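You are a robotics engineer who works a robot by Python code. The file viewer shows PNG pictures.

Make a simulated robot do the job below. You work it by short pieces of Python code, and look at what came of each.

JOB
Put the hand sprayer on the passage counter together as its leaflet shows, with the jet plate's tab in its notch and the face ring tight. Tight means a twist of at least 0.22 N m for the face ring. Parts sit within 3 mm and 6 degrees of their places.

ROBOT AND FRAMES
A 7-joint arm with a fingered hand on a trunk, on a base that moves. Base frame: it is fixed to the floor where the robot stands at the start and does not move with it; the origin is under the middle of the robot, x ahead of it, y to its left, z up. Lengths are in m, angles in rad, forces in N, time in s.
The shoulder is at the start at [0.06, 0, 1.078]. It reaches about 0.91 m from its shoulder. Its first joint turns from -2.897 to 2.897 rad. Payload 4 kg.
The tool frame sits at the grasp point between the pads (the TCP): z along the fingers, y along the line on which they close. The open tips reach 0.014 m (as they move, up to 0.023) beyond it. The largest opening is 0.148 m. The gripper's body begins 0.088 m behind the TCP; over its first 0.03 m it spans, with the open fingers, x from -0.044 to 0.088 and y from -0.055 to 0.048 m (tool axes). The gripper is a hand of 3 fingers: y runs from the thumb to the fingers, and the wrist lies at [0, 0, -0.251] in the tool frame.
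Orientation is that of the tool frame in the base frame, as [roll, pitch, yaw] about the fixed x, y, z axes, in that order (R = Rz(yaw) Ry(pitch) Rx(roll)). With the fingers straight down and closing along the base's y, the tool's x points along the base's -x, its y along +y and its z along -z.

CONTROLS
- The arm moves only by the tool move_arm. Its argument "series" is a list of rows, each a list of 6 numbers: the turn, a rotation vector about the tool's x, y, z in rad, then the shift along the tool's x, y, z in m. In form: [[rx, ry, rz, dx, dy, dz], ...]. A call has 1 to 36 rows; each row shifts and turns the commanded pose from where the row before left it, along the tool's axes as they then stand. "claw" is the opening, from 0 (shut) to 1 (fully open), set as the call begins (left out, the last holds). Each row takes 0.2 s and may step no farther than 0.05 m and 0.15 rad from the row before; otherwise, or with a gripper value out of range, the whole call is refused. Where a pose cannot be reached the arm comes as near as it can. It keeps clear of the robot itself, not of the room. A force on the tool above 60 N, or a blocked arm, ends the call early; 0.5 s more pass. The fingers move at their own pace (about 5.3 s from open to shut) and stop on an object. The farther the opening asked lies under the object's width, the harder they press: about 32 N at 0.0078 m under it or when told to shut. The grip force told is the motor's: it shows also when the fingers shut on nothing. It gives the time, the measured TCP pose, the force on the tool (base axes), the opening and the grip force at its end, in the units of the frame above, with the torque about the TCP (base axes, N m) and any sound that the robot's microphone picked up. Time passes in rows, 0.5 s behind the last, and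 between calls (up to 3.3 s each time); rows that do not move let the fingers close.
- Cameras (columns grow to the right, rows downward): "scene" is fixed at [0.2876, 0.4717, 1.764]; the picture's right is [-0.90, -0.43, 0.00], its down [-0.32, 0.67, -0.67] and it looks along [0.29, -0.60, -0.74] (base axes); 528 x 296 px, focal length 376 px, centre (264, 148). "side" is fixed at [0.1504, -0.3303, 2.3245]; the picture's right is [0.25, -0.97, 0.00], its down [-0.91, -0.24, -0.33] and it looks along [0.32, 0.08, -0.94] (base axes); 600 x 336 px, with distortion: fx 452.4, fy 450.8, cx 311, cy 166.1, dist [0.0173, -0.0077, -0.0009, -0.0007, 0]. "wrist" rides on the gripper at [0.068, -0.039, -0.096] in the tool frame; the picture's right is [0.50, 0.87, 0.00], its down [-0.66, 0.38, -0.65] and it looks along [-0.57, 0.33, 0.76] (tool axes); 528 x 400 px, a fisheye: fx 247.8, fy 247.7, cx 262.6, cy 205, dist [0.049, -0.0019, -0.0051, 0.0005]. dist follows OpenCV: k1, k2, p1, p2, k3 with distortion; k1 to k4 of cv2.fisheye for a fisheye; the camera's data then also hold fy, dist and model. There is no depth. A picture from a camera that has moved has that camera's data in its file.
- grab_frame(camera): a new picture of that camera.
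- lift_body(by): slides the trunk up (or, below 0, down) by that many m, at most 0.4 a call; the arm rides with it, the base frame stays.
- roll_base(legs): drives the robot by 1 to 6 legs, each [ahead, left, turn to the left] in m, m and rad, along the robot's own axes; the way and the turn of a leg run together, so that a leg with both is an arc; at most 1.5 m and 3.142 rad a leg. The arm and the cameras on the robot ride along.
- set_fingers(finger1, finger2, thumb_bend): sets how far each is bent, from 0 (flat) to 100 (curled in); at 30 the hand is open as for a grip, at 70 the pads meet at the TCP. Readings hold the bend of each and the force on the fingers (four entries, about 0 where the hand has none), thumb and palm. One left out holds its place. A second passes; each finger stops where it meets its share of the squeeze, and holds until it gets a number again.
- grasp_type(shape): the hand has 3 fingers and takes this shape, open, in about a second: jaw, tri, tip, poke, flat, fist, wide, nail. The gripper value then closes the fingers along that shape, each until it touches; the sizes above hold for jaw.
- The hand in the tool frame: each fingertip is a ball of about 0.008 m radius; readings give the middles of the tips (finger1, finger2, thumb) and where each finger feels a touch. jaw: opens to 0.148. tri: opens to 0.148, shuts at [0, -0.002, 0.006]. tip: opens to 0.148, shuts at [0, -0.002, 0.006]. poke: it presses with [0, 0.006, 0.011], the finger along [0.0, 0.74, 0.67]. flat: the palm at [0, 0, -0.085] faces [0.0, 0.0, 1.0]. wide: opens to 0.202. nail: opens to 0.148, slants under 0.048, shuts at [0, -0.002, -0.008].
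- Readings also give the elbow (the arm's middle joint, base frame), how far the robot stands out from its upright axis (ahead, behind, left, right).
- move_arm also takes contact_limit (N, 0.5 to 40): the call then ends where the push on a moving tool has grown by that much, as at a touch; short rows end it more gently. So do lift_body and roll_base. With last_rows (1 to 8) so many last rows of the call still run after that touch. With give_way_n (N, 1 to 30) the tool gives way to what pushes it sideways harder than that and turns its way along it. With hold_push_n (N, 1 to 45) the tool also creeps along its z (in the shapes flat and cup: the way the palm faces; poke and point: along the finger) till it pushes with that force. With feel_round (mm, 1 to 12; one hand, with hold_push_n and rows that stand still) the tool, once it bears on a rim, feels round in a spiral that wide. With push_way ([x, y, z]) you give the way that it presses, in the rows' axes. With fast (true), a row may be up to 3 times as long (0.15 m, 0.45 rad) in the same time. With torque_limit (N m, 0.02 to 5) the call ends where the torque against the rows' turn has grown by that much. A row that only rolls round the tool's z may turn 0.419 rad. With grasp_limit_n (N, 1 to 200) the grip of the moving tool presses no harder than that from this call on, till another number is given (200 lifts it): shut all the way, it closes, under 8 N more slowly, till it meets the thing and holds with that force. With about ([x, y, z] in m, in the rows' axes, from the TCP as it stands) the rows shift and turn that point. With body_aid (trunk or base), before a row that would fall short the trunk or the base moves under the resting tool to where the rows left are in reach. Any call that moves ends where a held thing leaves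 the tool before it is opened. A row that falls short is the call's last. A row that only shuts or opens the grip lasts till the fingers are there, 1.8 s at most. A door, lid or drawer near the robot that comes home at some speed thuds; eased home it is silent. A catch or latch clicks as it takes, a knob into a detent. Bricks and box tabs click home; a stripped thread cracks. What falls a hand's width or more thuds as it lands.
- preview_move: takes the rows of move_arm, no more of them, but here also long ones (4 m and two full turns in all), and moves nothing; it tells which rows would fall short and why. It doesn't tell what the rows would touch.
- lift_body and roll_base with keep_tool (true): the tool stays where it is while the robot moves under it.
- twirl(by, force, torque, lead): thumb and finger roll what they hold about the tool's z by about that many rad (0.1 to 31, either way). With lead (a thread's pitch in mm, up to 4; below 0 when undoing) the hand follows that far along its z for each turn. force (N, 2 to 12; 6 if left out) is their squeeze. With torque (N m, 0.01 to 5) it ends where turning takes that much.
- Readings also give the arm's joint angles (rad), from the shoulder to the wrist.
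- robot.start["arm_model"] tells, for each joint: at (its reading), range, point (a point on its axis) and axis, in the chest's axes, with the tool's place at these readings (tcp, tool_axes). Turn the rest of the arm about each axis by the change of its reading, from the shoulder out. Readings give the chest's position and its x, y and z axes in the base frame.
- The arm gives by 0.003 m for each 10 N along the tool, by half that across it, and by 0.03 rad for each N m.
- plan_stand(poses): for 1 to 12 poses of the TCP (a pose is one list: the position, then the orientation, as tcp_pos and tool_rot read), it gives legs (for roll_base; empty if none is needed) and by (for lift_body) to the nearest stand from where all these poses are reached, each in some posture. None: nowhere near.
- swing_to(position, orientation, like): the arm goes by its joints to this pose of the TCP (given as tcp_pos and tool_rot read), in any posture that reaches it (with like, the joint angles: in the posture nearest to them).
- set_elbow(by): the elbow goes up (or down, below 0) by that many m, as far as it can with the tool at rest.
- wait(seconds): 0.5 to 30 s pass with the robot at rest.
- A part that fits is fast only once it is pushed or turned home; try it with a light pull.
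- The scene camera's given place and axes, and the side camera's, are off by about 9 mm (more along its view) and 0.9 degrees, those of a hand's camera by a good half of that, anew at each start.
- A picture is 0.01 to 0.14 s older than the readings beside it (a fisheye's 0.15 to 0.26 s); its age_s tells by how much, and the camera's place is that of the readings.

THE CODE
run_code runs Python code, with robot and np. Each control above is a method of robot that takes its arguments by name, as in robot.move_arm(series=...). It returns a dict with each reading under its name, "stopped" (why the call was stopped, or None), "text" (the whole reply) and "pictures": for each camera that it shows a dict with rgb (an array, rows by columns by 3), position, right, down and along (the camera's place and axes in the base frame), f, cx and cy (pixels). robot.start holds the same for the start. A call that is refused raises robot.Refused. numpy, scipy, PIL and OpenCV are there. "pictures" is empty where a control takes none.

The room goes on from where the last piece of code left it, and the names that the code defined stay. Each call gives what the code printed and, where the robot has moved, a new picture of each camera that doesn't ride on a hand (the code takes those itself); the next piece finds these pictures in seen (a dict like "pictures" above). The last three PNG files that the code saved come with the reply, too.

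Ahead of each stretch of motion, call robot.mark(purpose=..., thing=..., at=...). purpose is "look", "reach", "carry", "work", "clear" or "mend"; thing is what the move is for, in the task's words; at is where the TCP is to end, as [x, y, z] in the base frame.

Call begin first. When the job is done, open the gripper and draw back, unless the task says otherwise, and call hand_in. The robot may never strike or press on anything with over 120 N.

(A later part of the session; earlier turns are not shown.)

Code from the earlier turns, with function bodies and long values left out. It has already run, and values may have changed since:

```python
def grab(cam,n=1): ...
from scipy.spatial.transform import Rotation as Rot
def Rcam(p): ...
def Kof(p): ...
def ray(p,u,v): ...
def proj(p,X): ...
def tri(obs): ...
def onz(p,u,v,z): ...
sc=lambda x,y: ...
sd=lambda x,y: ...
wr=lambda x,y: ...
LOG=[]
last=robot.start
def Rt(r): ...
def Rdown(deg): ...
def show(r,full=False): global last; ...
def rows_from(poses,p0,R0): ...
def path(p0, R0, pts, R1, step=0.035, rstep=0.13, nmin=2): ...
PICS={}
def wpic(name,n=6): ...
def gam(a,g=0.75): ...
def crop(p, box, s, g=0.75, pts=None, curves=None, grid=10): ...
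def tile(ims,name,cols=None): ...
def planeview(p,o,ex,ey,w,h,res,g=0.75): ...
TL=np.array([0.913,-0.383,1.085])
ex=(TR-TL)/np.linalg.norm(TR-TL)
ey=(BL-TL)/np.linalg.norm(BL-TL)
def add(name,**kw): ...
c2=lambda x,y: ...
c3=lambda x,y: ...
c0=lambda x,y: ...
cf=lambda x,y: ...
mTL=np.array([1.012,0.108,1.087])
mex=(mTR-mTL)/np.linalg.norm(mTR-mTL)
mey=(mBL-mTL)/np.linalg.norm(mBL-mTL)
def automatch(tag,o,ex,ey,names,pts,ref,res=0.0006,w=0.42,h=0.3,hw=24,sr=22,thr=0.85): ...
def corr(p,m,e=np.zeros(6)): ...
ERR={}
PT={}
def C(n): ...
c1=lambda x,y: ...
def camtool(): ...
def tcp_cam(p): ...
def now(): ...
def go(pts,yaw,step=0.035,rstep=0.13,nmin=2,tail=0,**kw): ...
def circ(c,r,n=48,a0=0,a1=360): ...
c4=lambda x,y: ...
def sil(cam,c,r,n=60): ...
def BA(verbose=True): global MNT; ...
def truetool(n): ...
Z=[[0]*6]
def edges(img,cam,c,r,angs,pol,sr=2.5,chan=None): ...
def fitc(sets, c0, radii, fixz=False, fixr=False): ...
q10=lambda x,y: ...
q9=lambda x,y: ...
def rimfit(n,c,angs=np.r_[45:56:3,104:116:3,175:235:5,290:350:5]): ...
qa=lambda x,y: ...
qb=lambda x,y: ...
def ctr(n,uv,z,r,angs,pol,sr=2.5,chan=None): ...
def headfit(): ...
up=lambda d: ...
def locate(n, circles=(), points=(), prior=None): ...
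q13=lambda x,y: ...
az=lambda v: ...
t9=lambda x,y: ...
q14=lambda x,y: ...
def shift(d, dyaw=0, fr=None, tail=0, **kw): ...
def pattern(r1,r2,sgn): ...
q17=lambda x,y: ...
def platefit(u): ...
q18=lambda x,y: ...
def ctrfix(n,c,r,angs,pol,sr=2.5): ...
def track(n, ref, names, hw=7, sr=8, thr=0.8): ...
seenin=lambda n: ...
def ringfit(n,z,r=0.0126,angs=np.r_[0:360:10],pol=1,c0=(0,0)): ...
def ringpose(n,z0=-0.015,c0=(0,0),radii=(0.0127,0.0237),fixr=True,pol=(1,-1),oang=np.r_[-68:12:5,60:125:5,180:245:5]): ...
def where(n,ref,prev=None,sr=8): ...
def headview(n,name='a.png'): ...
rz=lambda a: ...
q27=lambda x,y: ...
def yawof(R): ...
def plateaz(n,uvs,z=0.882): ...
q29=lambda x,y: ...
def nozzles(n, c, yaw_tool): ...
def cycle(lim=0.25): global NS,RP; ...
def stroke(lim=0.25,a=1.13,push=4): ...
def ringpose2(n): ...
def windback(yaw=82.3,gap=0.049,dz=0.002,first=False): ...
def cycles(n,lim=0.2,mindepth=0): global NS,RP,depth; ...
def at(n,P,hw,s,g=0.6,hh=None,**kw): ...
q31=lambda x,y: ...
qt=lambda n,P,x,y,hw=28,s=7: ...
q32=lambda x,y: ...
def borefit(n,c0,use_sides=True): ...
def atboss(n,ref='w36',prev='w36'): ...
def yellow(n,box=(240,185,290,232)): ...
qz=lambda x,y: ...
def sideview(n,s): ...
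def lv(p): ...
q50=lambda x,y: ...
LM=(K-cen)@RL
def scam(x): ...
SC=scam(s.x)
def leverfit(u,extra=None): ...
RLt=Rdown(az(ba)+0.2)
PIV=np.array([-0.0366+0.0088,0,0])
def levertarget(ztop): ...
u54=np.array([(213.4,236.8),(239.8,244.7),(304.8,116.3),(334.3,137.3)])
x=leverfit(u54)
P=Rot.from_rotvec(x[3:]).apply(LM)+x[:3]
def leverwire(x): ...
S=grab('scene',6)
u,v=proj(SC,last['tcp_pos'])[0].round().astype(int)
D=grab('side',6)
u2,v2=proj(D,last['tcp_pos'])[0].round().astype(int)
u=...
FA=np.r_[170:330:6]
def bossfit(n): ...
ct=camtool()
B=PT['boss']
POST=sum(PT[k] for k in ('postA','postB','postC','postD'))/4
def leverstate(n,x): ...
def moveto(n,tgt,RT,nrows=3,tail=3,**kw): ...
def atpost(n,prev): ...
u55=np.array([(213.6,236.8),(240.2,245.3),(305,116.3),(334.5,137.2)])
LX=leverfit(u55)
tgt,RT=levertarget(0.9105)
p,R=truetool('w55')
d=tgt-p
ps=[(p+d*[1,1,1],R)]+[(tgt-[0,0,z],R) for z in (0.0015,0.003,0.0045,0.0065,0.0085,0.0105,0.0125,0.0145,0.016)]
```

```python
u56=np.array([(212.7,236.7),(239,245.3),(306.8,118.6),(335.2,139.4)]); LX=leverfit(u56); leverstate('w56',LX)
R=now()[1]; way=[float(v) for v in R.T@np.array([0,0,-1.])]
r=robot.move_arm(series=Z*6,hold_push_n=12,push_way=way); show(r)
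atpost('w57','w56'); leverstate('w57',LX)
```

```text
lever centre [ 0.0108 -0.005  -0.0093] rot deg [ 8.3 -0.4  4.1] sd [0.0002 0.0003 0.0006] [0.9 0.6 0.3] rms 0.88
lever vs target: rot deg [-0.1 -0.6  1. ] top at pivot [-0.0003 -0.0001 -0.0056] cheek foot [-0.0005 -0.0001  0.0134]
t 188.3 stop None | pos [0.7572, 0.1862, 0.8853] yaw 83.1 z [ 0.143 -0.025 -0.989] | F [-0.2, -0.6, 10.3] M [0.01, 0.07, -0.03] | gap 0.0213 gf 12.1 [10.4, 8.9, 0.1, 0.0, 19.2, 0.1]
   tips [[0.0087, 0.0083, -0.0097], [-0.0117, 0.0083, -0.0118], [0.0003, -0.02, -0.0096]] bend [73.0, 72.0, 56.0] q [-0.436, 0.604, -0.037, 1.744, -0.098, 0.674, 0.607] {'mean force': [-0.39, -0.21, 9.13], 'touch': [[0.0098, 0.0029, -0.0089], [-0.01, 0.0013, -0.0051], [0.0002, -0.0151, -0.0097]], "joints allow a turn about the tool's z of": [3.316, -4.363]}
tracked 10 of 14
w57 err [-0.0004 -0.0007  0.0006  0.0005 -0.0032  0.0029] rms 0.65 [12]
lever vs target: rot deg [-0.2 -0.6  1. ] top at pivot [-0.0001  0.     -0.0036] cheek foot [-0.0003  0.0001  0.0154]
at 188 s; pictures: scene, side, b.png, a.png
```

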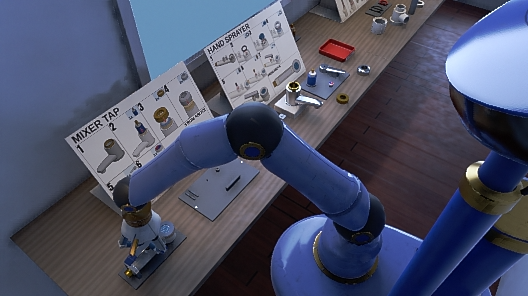

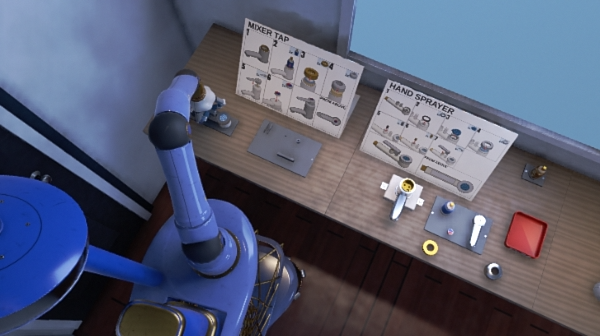

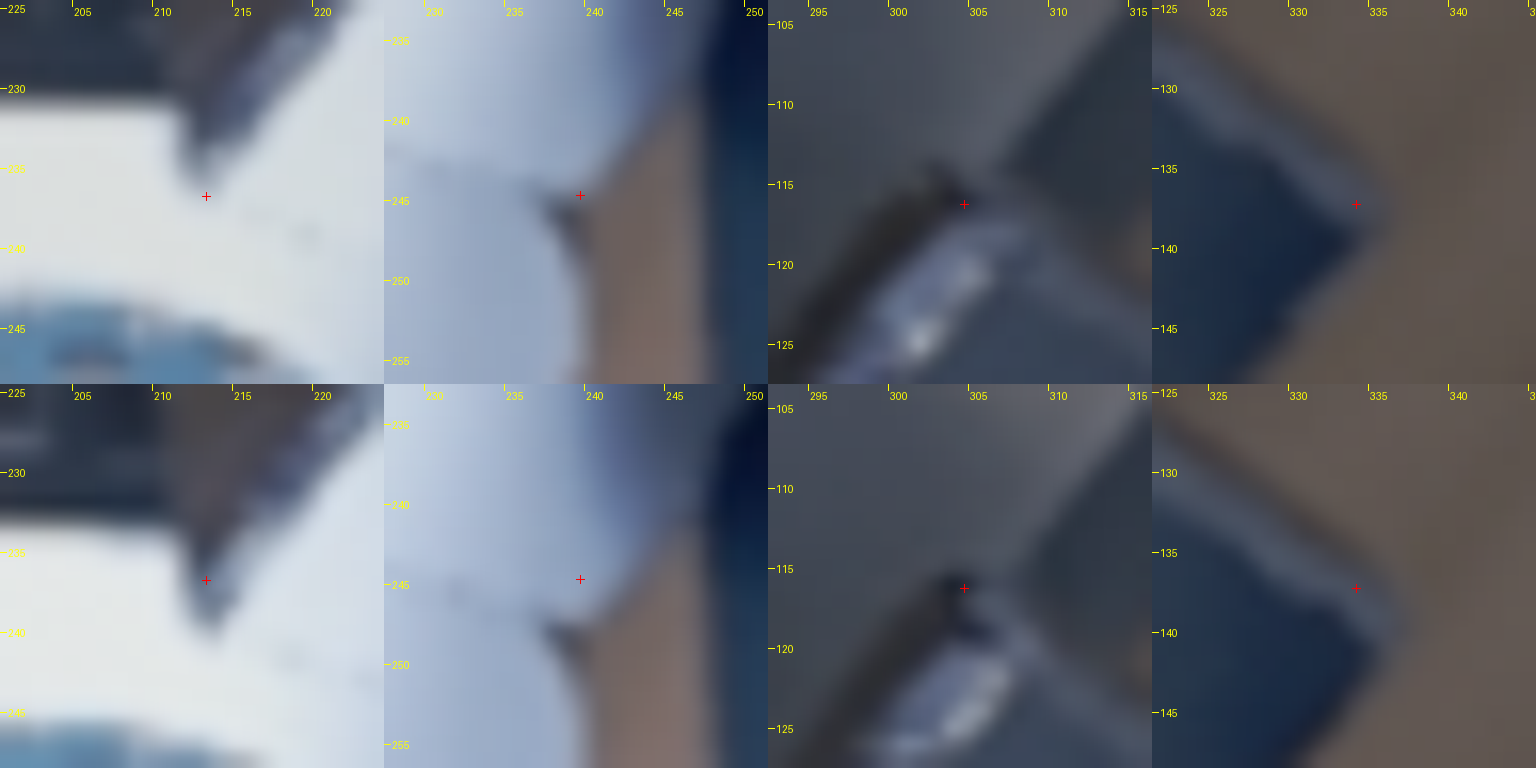

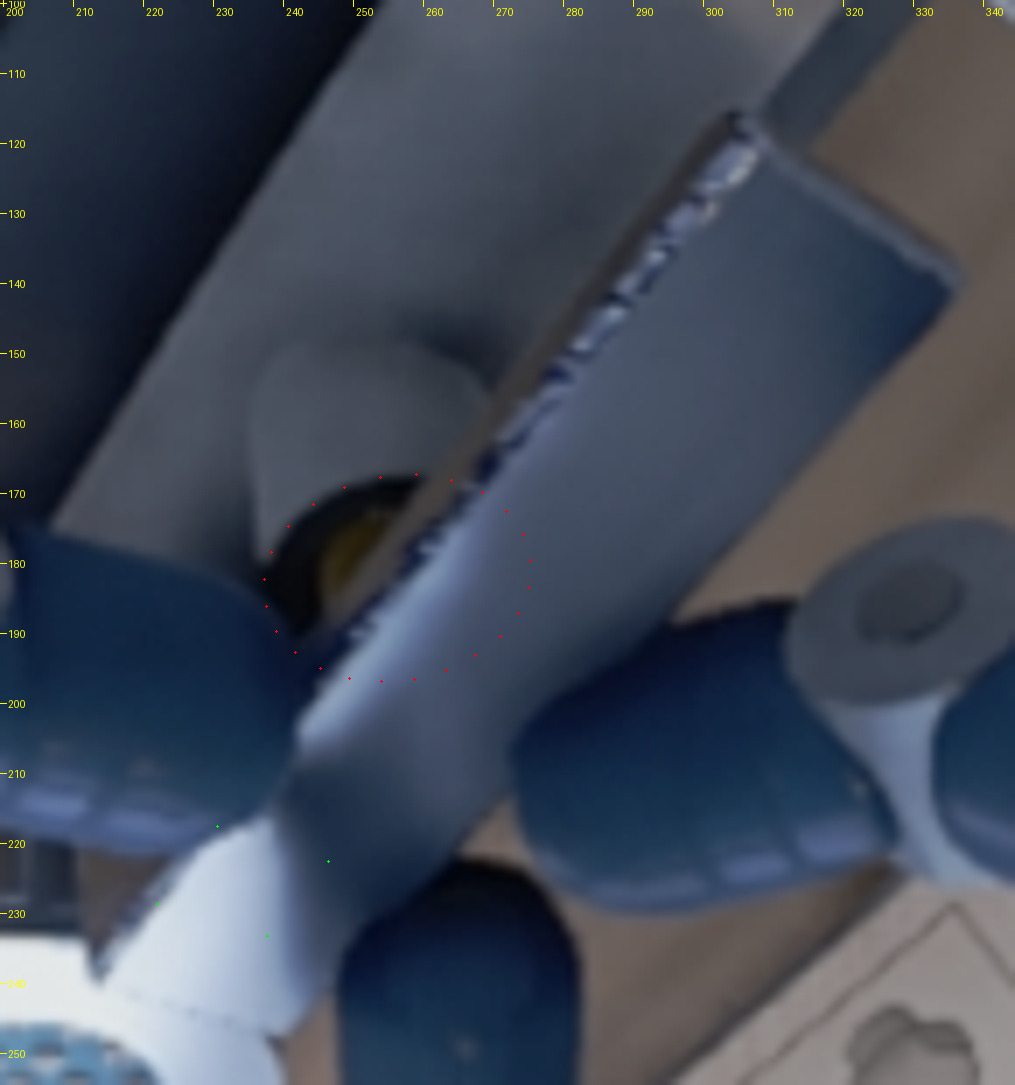

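```python
print([ (l['clock'],l['text'][l['text'].find('sound'):][:80]) for l in LOG if 'sound' in l['text'] or 'click' in l['text'] or 'heard' in l['text']])
u57=np.array([(212.5,240.2),(239,248.3),(307.6,119.7),(336.5,140.6)]); LX=leverfit(u57); leverstate('w57',LX)
r=robot.move_arm(series=Z*6,hold_push_n=19,push_way=way); show(r)
atpost('w58','w57'); leverstate('w58',LX)
```

```text
[]
lever centre [ 0.0111 -0.0051 -0.0115] rot deg [ 9.1 -0.7  3.8] sd [0.0002 0.0003 0.0006] [0.9 0.6 0.3] rms 0.85
lever vs target: rot deg [ 0.5 -0.8  0.8] top at pivot [ 0.0002 -0.0003 -0.006 ] cheek foot [-0.0001 -0.0005  0.013 ]
t 190.0 stop None | pos [0.7568, 0.186, 0.8814] yaw 83.1 z [ 0.142 -0.025 -0.99 ] | F [0.6, -0.9, 8.7] M [0.0, 0.09, -0.03] | gap 0.0212 gf 12.0 [7.0, 6.0, 0.0, 0.0, 11.6, 0.0]
   tips [[0.0071, 0.0089, -0.0129], [-0.0099, 0.0077, -0.0126], [0.0003, -0.02, -0.0096]] bend [74.0, 74.0, 56.0] q [-0.436, 0.613, -0.035, 1.745, -0.096, 0.665, 0.607] {'mean force': [-1.04, -0.35, 15.5], 'touch': [[0.0078, 0.0041, -0.0134], [-0.0088, 0.0025, -0.0134], [0.0004, -0.0157, -0.0115]], "joints allow a turn about the tool's z of": [3.316, -4.363]}
tracked 10 of 14
w58 err [-0.0004 -0.0005  0.001   0.0005 -0.0041 -0.0006] rms 0.77 [12]
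lever vs target: rot deg [ 0.5 -0.8  0.8] top at pivot [ 0.0002 -0.0003 -0.0032] cheek foot [-0.0001 -0.0005  0.0157]
at 190 s; pictures: scene, side, b.png, a.png
```

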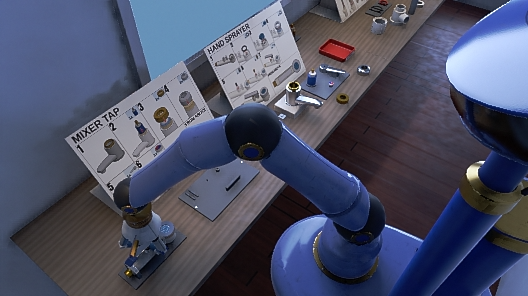

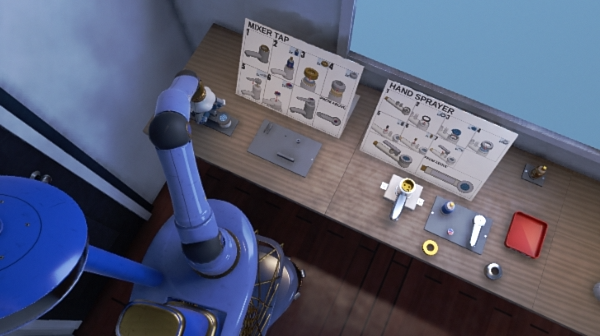

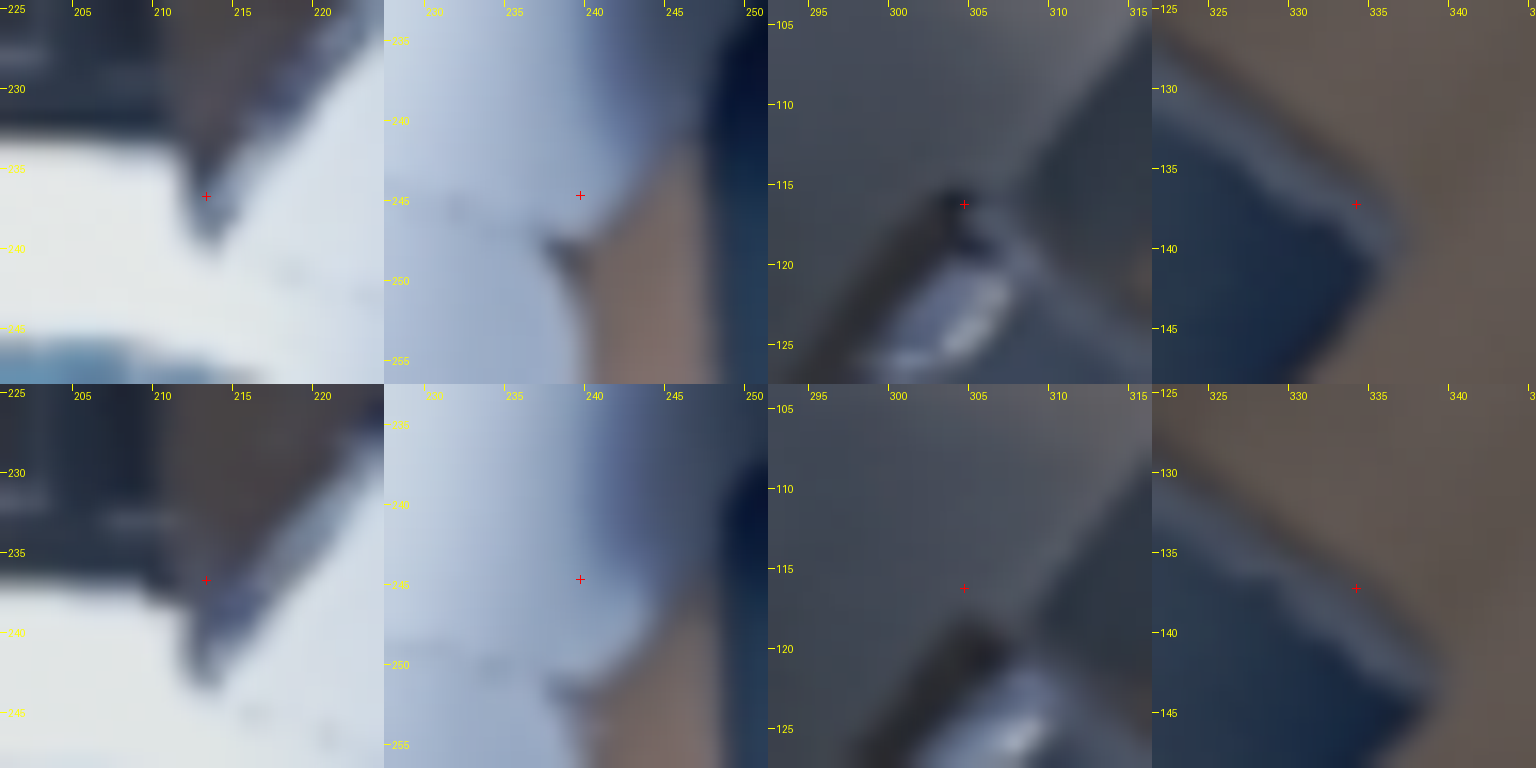

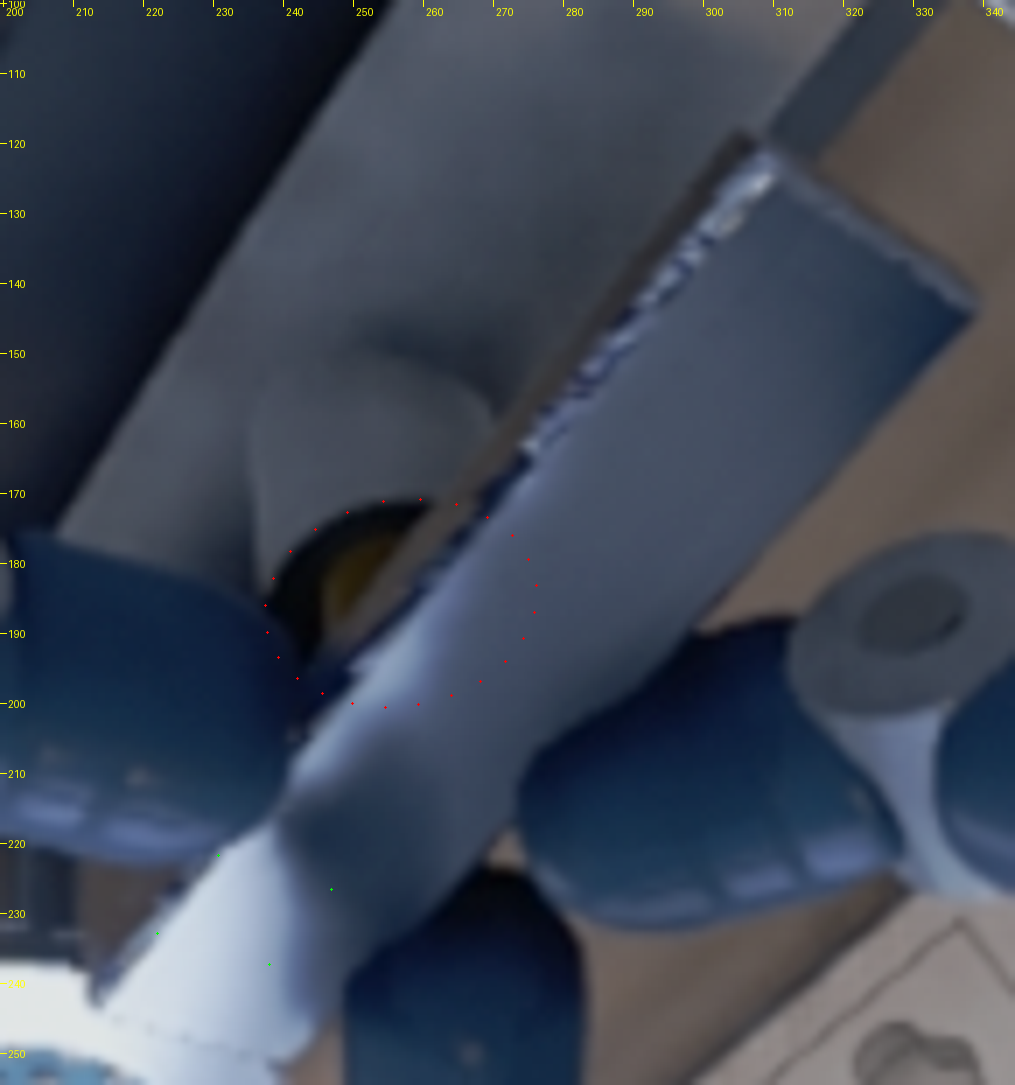

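```python
robot.mark(purpose='work',thing='trigger lever: light pull to check the fit',at=[0.7565,0.1865,0.889])
def vup(d,n=3): return [[0,0,0]+[float(-v*d/n) for v in way]]*n
show(robot.move_arm(series=vup(0.0055,4)+Z*3))
for i in range(4):
    Fz=(last['mean force'][2]+last['contact_force'][2])/2
    if Fz<-2.2 or last['tcp_pos'][2]>0.892: break
    show(robot.move_arm(series=vup(float(np.clip((Fz+3.2)*0.00045,0.0008,0.002)),2)+Z*3))
atpost('w59','w56'); print(truetool('w59')[0],truetool('w56')[0])
```

```text
t 191.8 stop None | pos [0.757, 0.1862, 0.8818] yaw 83.0 z [ 0.143 -0.028 -0.989] | F [0.8, -0.9, 1.2] M [0.01, -0.01, -0.01] | gap 0.0183 gf 11.3 [7.4, 6.3, 0.0, 0.0, 13.9, 0.0]
   tips [[0.0079, 0.008, -0.0105], [-0.0096, 0.0079, -0.0115], [0.0003, -0.0203, -0.0092]] bend [74.0, 74.0, 56.0] q [-0.438, 0.611, -0.037, 1.745, -0.098, 0.665, 0.609] {'mean force': [0.0, 0.28, 0.53], 'touch': [[0.0082, 0.0033, -0.0124], [-0.0084, 0.0011, -0.012], [0.0002, -0.016, -0.011]], "joints allow a turn about the tool's z of": [3.316, -4.363]}
t 192.9 stop None | pos [0.7567, 0.186, 0.8823] yaw 83.1 z [ 0.143 -0.027 -0.989] | F [2.5, -0.5, 0.1] M [0.0, -0.04, -0.03] | gap 0.0187 gf 11.9 [7.2, 7.2, 0.0, 0.0, 13.9, 0.0]
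   tips [[0.0079, 0.008, -0.0105], [-0.0096, 0.0079, -0.0115], [0.0003, -0.0203, -0.0092]] bend [74.0, 73.0, 56.0] q [-0.438, 0.609, -0.038, 1.749, -0.098, 0.665, 0.607] {'mean force': [1.75, 0.18, -0.34], 'touch': [[0.0084, 0.0033, -0.0121], [-0.0093, 0.0024, -0.0115], [0.0005, -0.0166, -0.0114]], "joints allow a turn about the tool's z of": [3.316, -4.363]}
t 194.2 stop None | pos [0.7566, 0.1864, 0.8819] yaw 83.1 z [ 0.143 -0.027 -0.989] | F [1.2, -0.1, -1.7] M [0.04, -0.05, 0.0] | gap 0.0186 gf 11.6 [7.4, 6.6, 0.0, 0.0, 14.4, 0.0]
   tips [[0.0079, 0.008, -0.0105], [-0.0104, 0.0085, -0.0102], [0.0003, -0.0203, -0.0092]] bend [74.0, 73.0, 56.0] q [-0.438, 0.606, -0.037, 1.747, -0.098, 0.668, 0.607] {'mean force': [0.65, -0.18, -1.57], 'touch': [[0.0087, 0.003, -0.0123], [-0.0097, 0.0021, -0.0113], [0.0002, -0.0156, -0.0113]], "joints allow a turn about the tool's z of": [3.316, -4.363]}
t 195.3 stop None | pos [0.7568, 0.1865, 0.8819] yaw 83.1 z [ 0.143 -0.027 -0.989] | F [1.6, 0.1, -0.5] M [0.02, -0.03, 0.01] | gap 0.0191 gf 11.4 [7.3, 7.0, 0.0, 0.0, 14.2, 0.0]
   tips [[0.0079, 0.008, -0.0105], [-0.011, 0.0071, -0.0093], [0.0003, -0.0203, -0.0092]] bend [74.0, 73.0, 56.0] q [-0.438, 0.606, -0.037, 1.747, -0.098, 0.67, 0.607] {'mean force': [1.29, -0.31, -1.03], 'touch': [[0.0089, 0.0032, -0.0124], [-0.0102, 0.0022, -0.0108], [-0.0002, -0.0164, -0.0113]], "joints allow a turn about the tool's z of": [3.316, -4.363]}
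t 196.4 stop None | pos [0.7572, 0.1865, 0.8839] yaw 83.1 z [ 0.143 -0.027 -0.989] | F [0.8, 0.4, -1.3] M [0.01, -0.05, -0.02] | gap 0.0191 gf 12.2 [7.1, 7.0, 0.0, 0.1, 14.3, 0.0]
   tips [[0.0079, 0.008, -0.0105], [-0.011, 0.0071, -0.0093], [0.0003, -0.0203, -0.0092]] bend [74.0, 73.0, 56.0] q [-0.436, 0.604, -0.037, 1.745, -0.098, 0.674, 0.607] {'mean force': [0.54, 0.16, -1.0], 'touch': [[0.0095, 0.003, -0.0115], [-0.0111, 0.0019, -0.0112], [-0.0002, -0.0153, -0.0107]], "joints allow a turn about the tool's z of": [3.316, -4.363]}
tracked 10 of 14
w59 err [-0.001  -0.0005 -0.0007  0.0022 -0.0003  0.0004] rms 0.82 [12]
[0.7573 0.1866 0.8841] [0.7567 0.1864 0.8864]
at 196 s; pictures: scene, side, b.png, a.png
```

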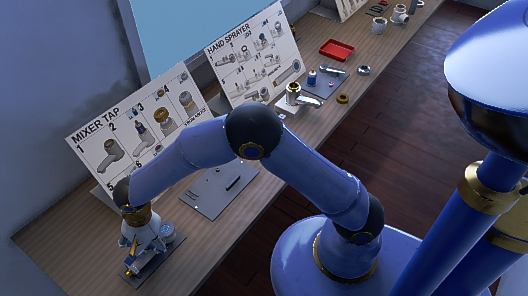

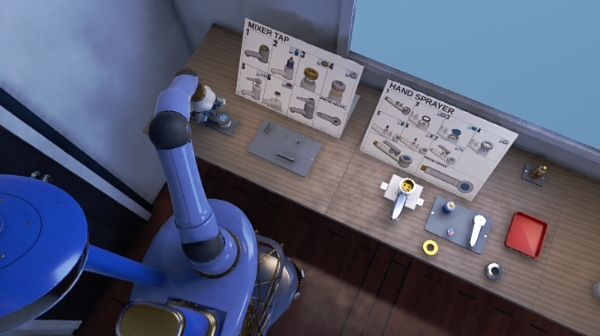

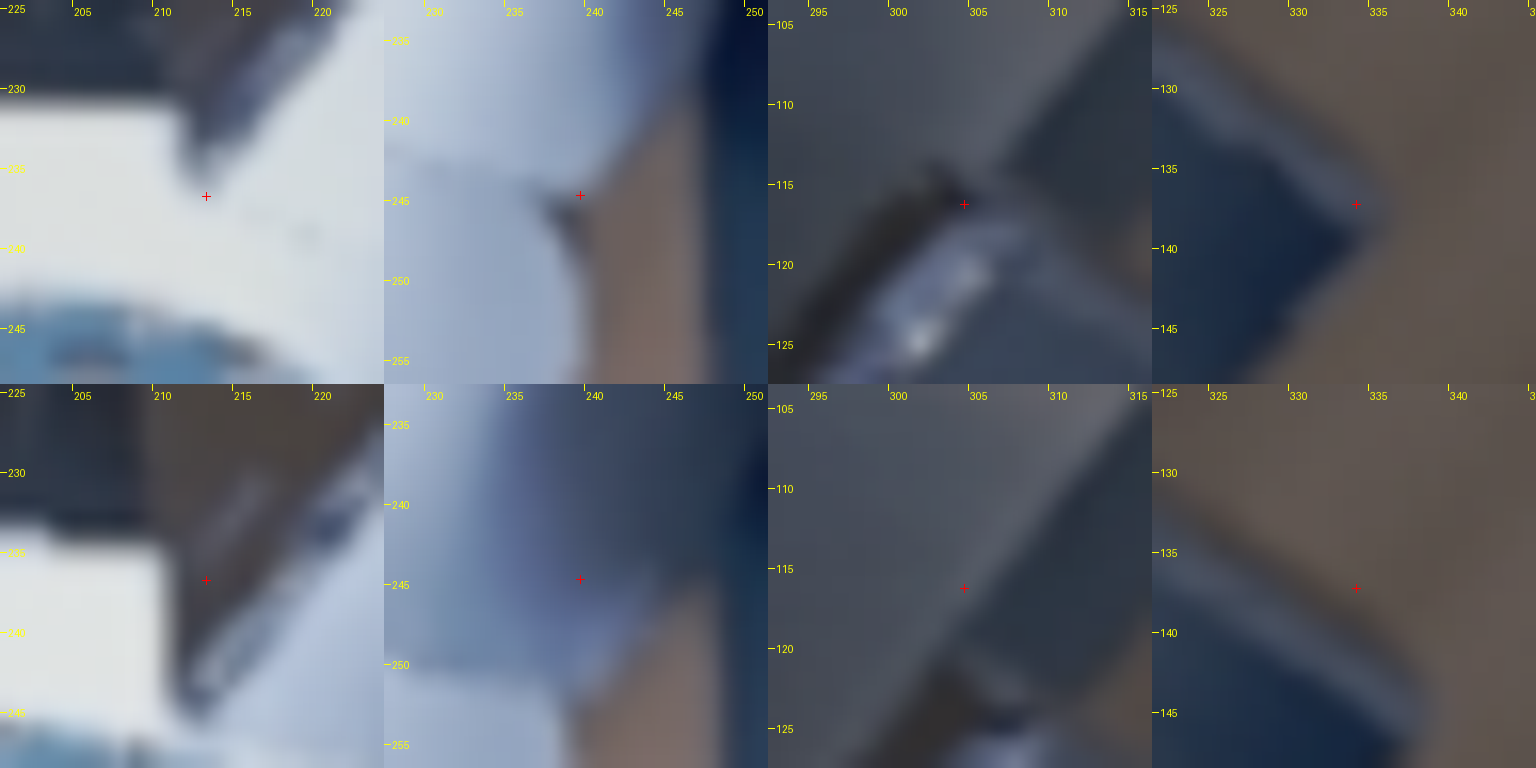

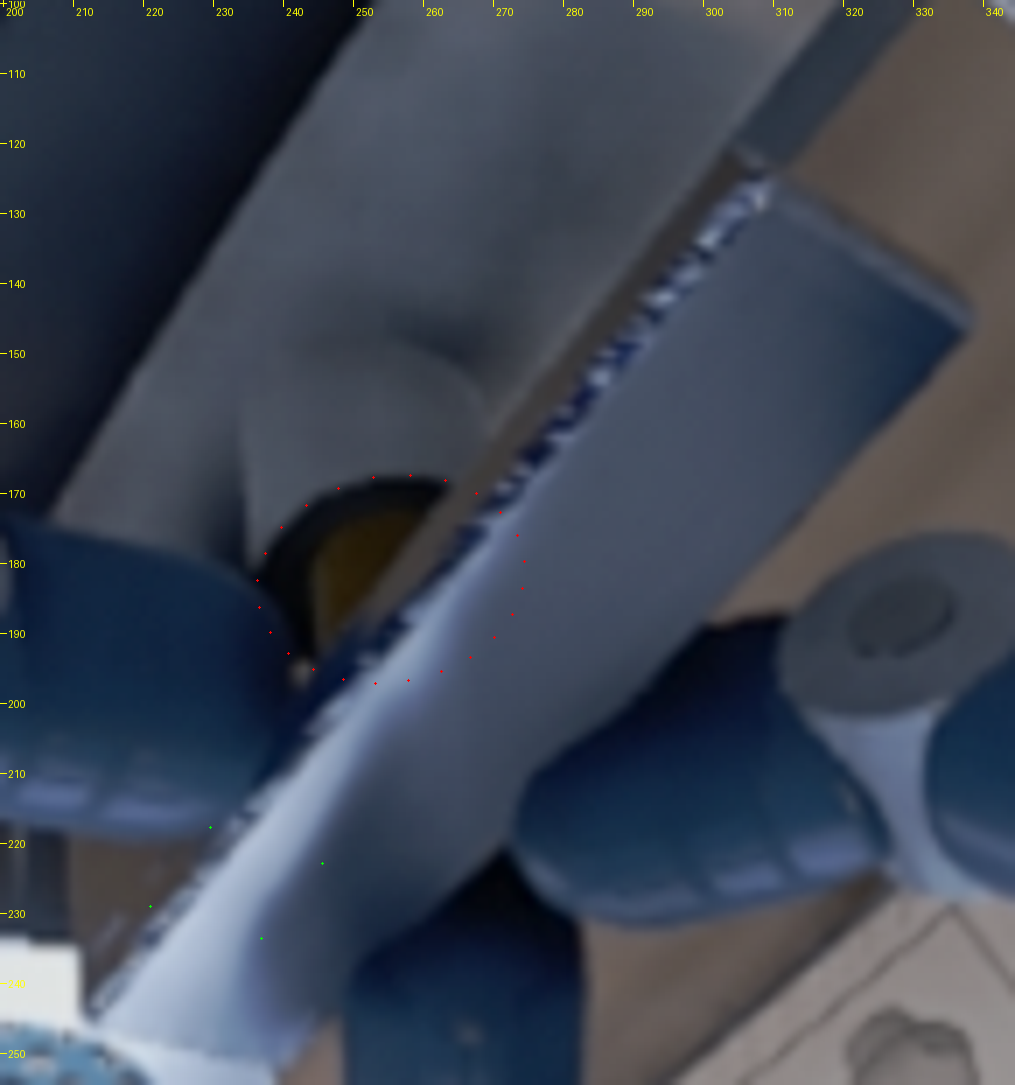

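```python
u58=np.array([(212.4,244.0),(240,253.0),(310.3,122.3),(339,144)]); u59=np.array([(211.8,246),(239,253.7),(309,126.3),(338,146.7)])
for n,u in (('w58',u58),('w59',u59)): LX=leverfit(u); leverstate(n,LX)
q53=lambda x,y:(190+x/6-.5,90+y/6-.5)
print('rest top',tri([(C('w53'),*q53(606,54)),(C('w54'),*c4(432,860))]),tri([(C('w53'),*q53(678,100)),(C('w54'),*c4(447,865))]))
tile([planeview(C(k),TL+ex*0.02+ey*0.19,ex,ey,0.19,0.1,0.00025,g=0.8) for k in ('w2','w3','w50','w25','w32','w9')],'b.png',2)
tile([at(n,[0.674,-0.09,0.84],22,10) for n in ('w54','w55','w59')],'a.png')
```

```text
lever centre [ 0.011  -0.0043 -0.0134] rot deg [ 7.3 -1.8  4.3] sd [0.0002 0.0003 0.0006] [0.9 0.6 0.3] rms 1.01
lever vs target: rot deg [-1.3 -1.8  1.3] top at pivot [ 0.0001 -0.     -0.0057] cheek foot [-0.0005  0.0004  0.0133]
lever centre [ 0.0102 -0.0046 -0.0145] rot deg [ 9.9 -0.4  3.8] sd [0.0002 0.0003 0.0005] [0.8 0.6 0.3] rms 1.03
lever vs target: rot deg [ 1.4 -0.5  0.7] top at pivot [-0.0007  0.0003 -0.0086] cheek foot [-0.0008 -0.0002  0.0104]
rest top (array([ 0.6724, -0.0811,  0.8455]), [0.0, 0.0]) (array([ 0.68  , -0.0826,  0.8455]), [0.0001, 0.0001])
at 196 s; pictures: b.png, a.png
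```

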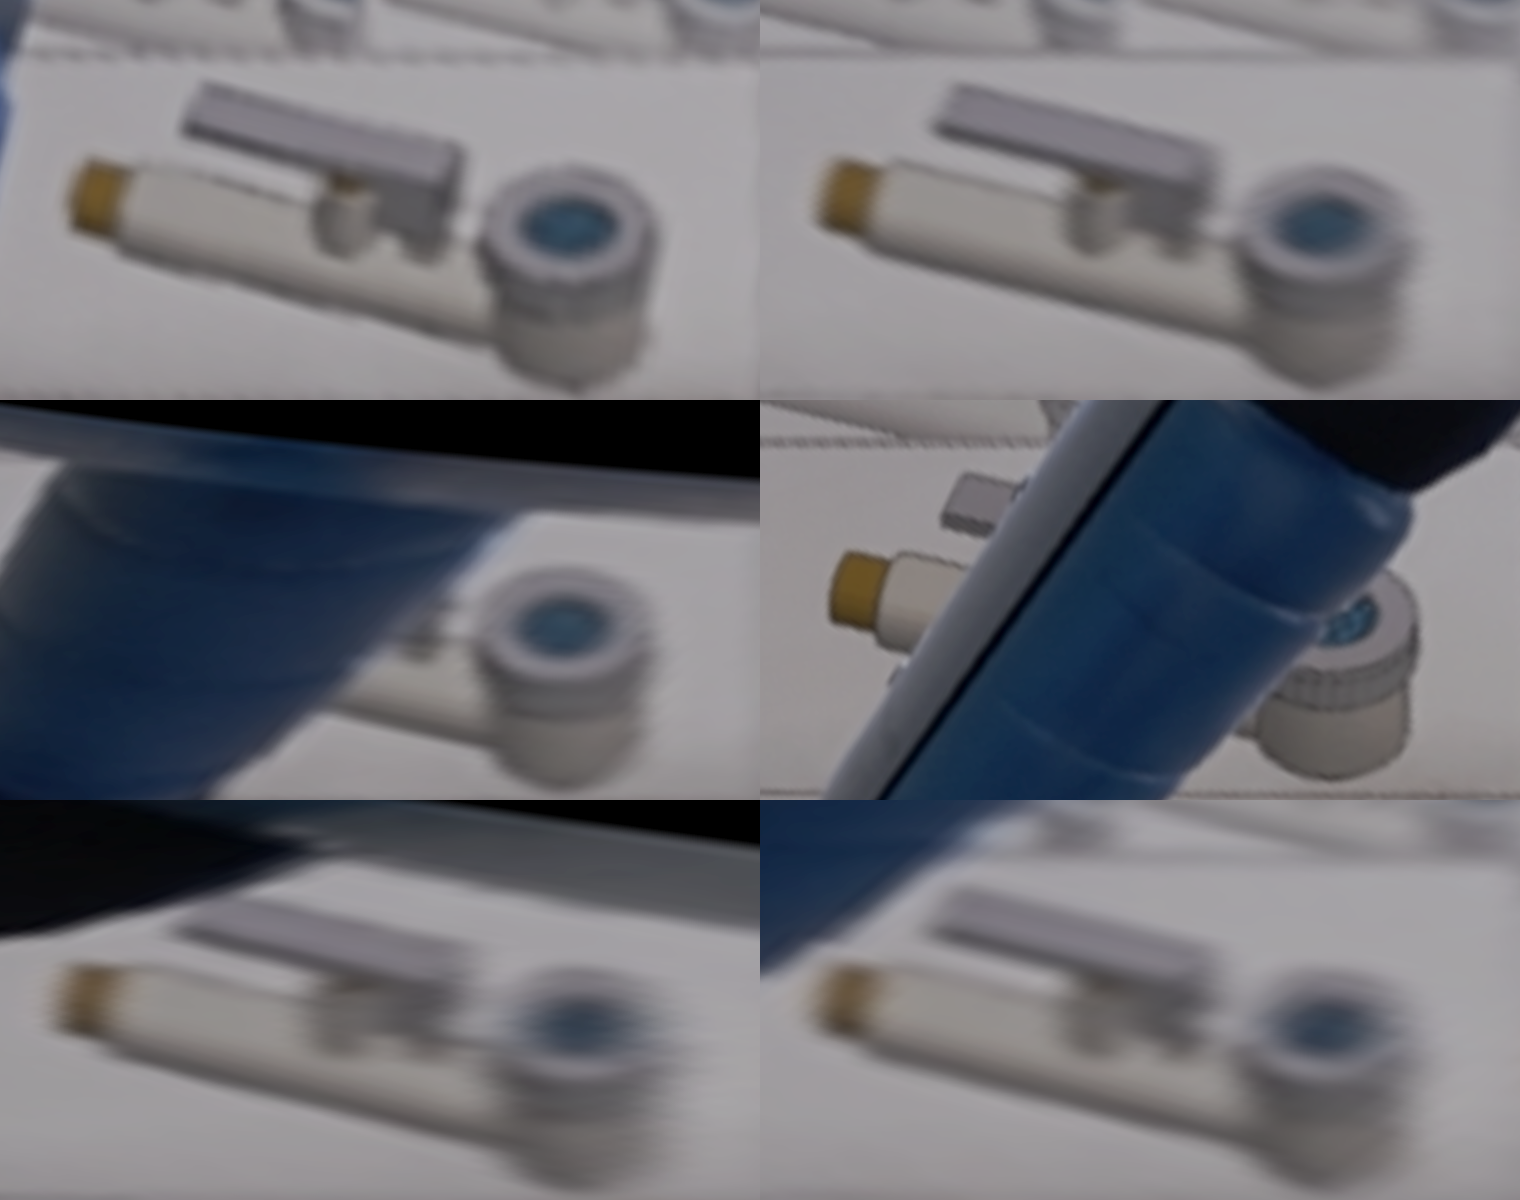

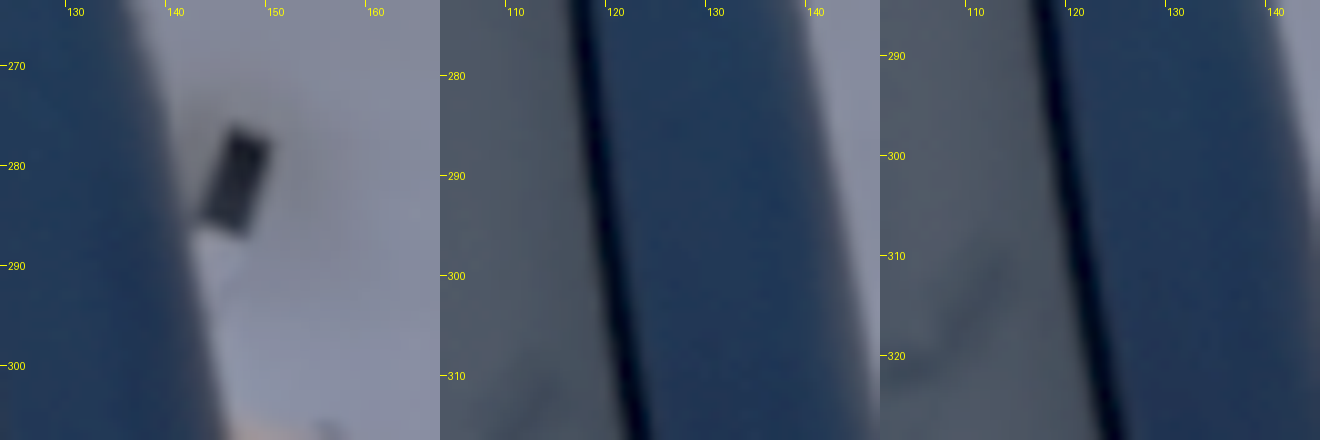

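```python
robot.mark(purpose='mend',thing='trigger lever: lift clear and press home again',at=[0.757,0.187,0.882])
show(robot.move_arm(series=vup(0.0125,5)+Z*3))
u54=u59.copy()
atpost('w60','w59'); leverstate('w60',LX)
```

```text
t 198.3 stop stopped in row 8: the held thing left the tool; the commanded pose is now the measured one | pos [0.7567, 0.1871, 0.8988] yaw 83.1 z [ 0.143 -0.027 -0.989] | F [-0.3, -0.1, 0.4] M [-0.01, 0.01, -0.01] | gap 0.0 gf 0.0 [0.0, 0.0, 0.0, 0.0, 0.1, 0.0]
   tips [[0.0054, 0.0027, -0.0075], [-0.007, 0.0034, -0.0071], [-0.0001, -0.0099, -0.0084]] bend [74.0, 74.0, 63.0] q [-0.436, 0.581, -0.037, 1.737, -0.096, 0.705, 0.604] {'mean force': [-0.08, -0.62, -0.06], "joints allow a turn about the tool's z of": [3.316, -4.363], 'stopped in row 8': 'the held thing left the tool; the commanded pose is now the measured one'}
tracked 10 of 14
w60 err [-0.0013 -0.0005 -0.0006 -0.0006 -0.001  -0.0006] rms 1.02 [10]
lever vs target: rot deg [ 1.5 -0.6  0.8] top at pivot [-0.0004 -0.     -0.0217] cheek foot [-0.0006 -0.0005 -0.0027]
at 198 s; pictures: scene, side, b.png, a.png
```

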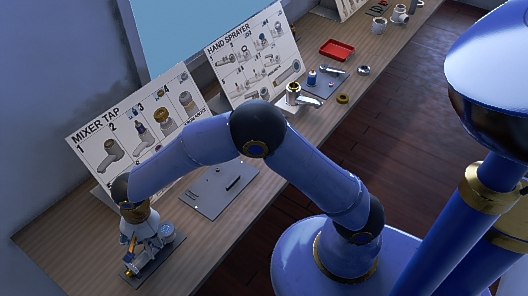

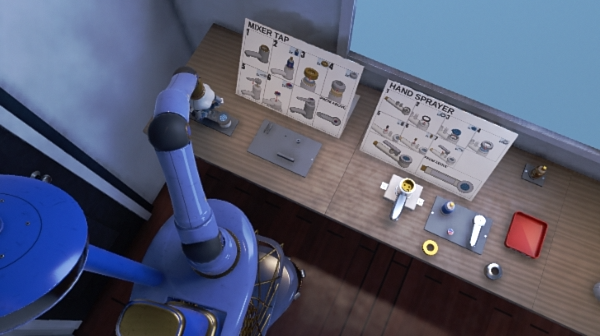

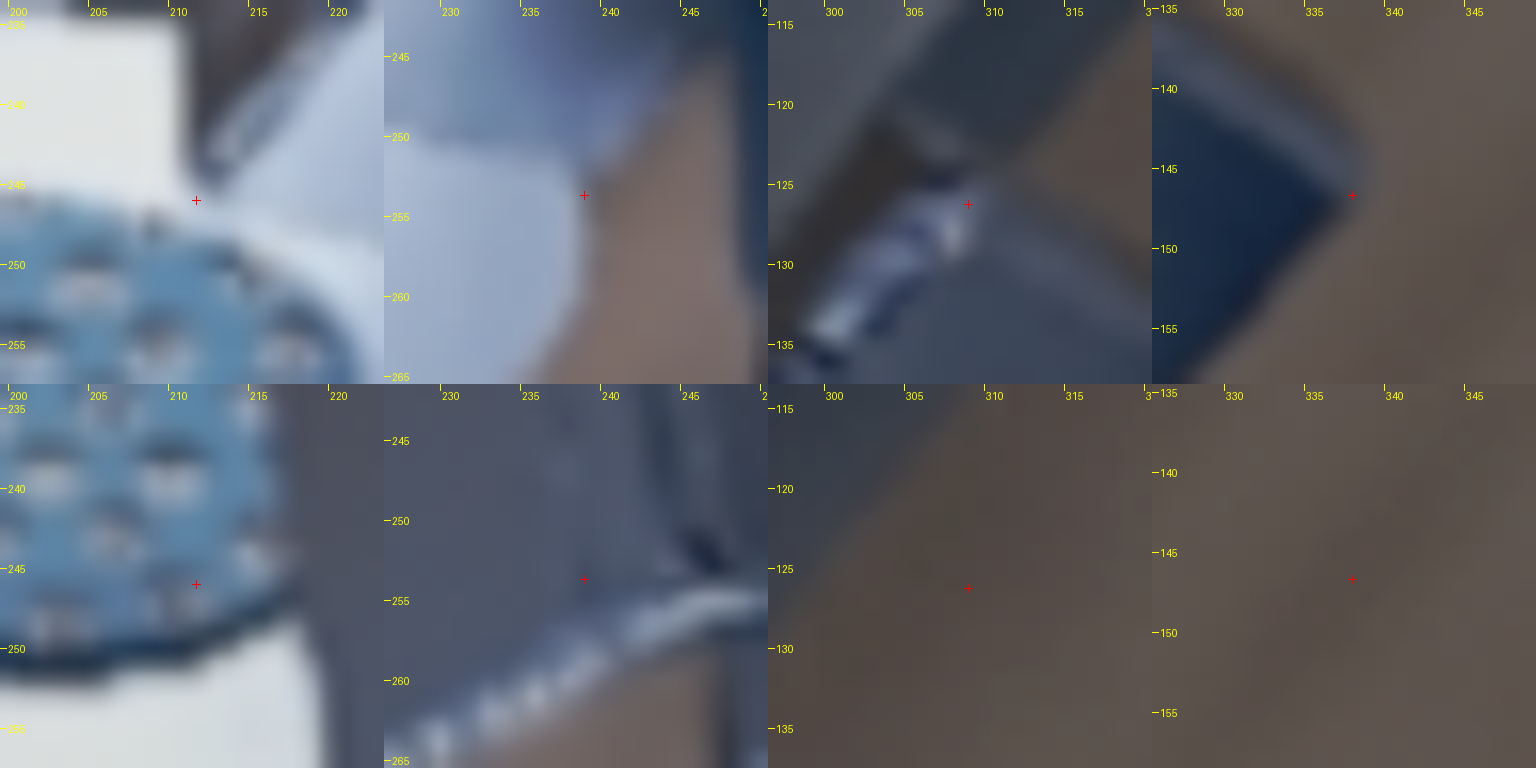

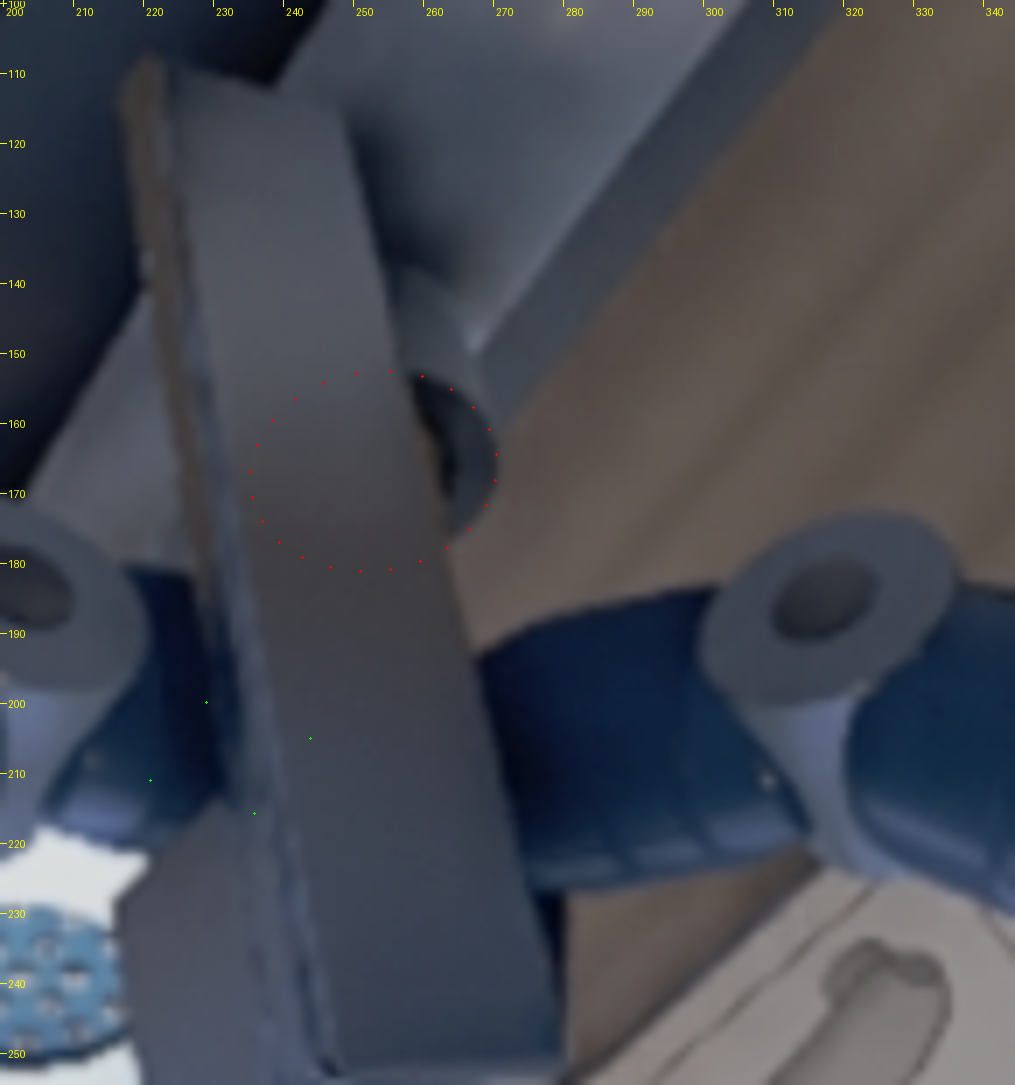

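```python
r=robot.grab_frame(camera='wrist'); print(r['text'],r['taken'])
wpic('w61'); ERR['w61']=ERR['w60']
crop(PICS['w61'],(0,0,528,400),3,grid=50).save('a.png')
tile([crop(PICS[k],(180,90,320,290),5,g=0.6) for k in ('w60','w61')],'b.png')
S=grab('scene',6); u,v=proj(SC,last['tcp_pos'])[0].round().astype(int); D=grab('side',6); u2,v2=proj(D,last['tcp_pos'])[0].round().astype(int)
tile([crop(S,(u-35,v-35,u+35,v+35),11),crop(D,(u2-35,v2-35,u2+35,v2+35),11)],'c.png')
```

```text
taken
at 198 s; pictures: a.png, b.png, c.png
```

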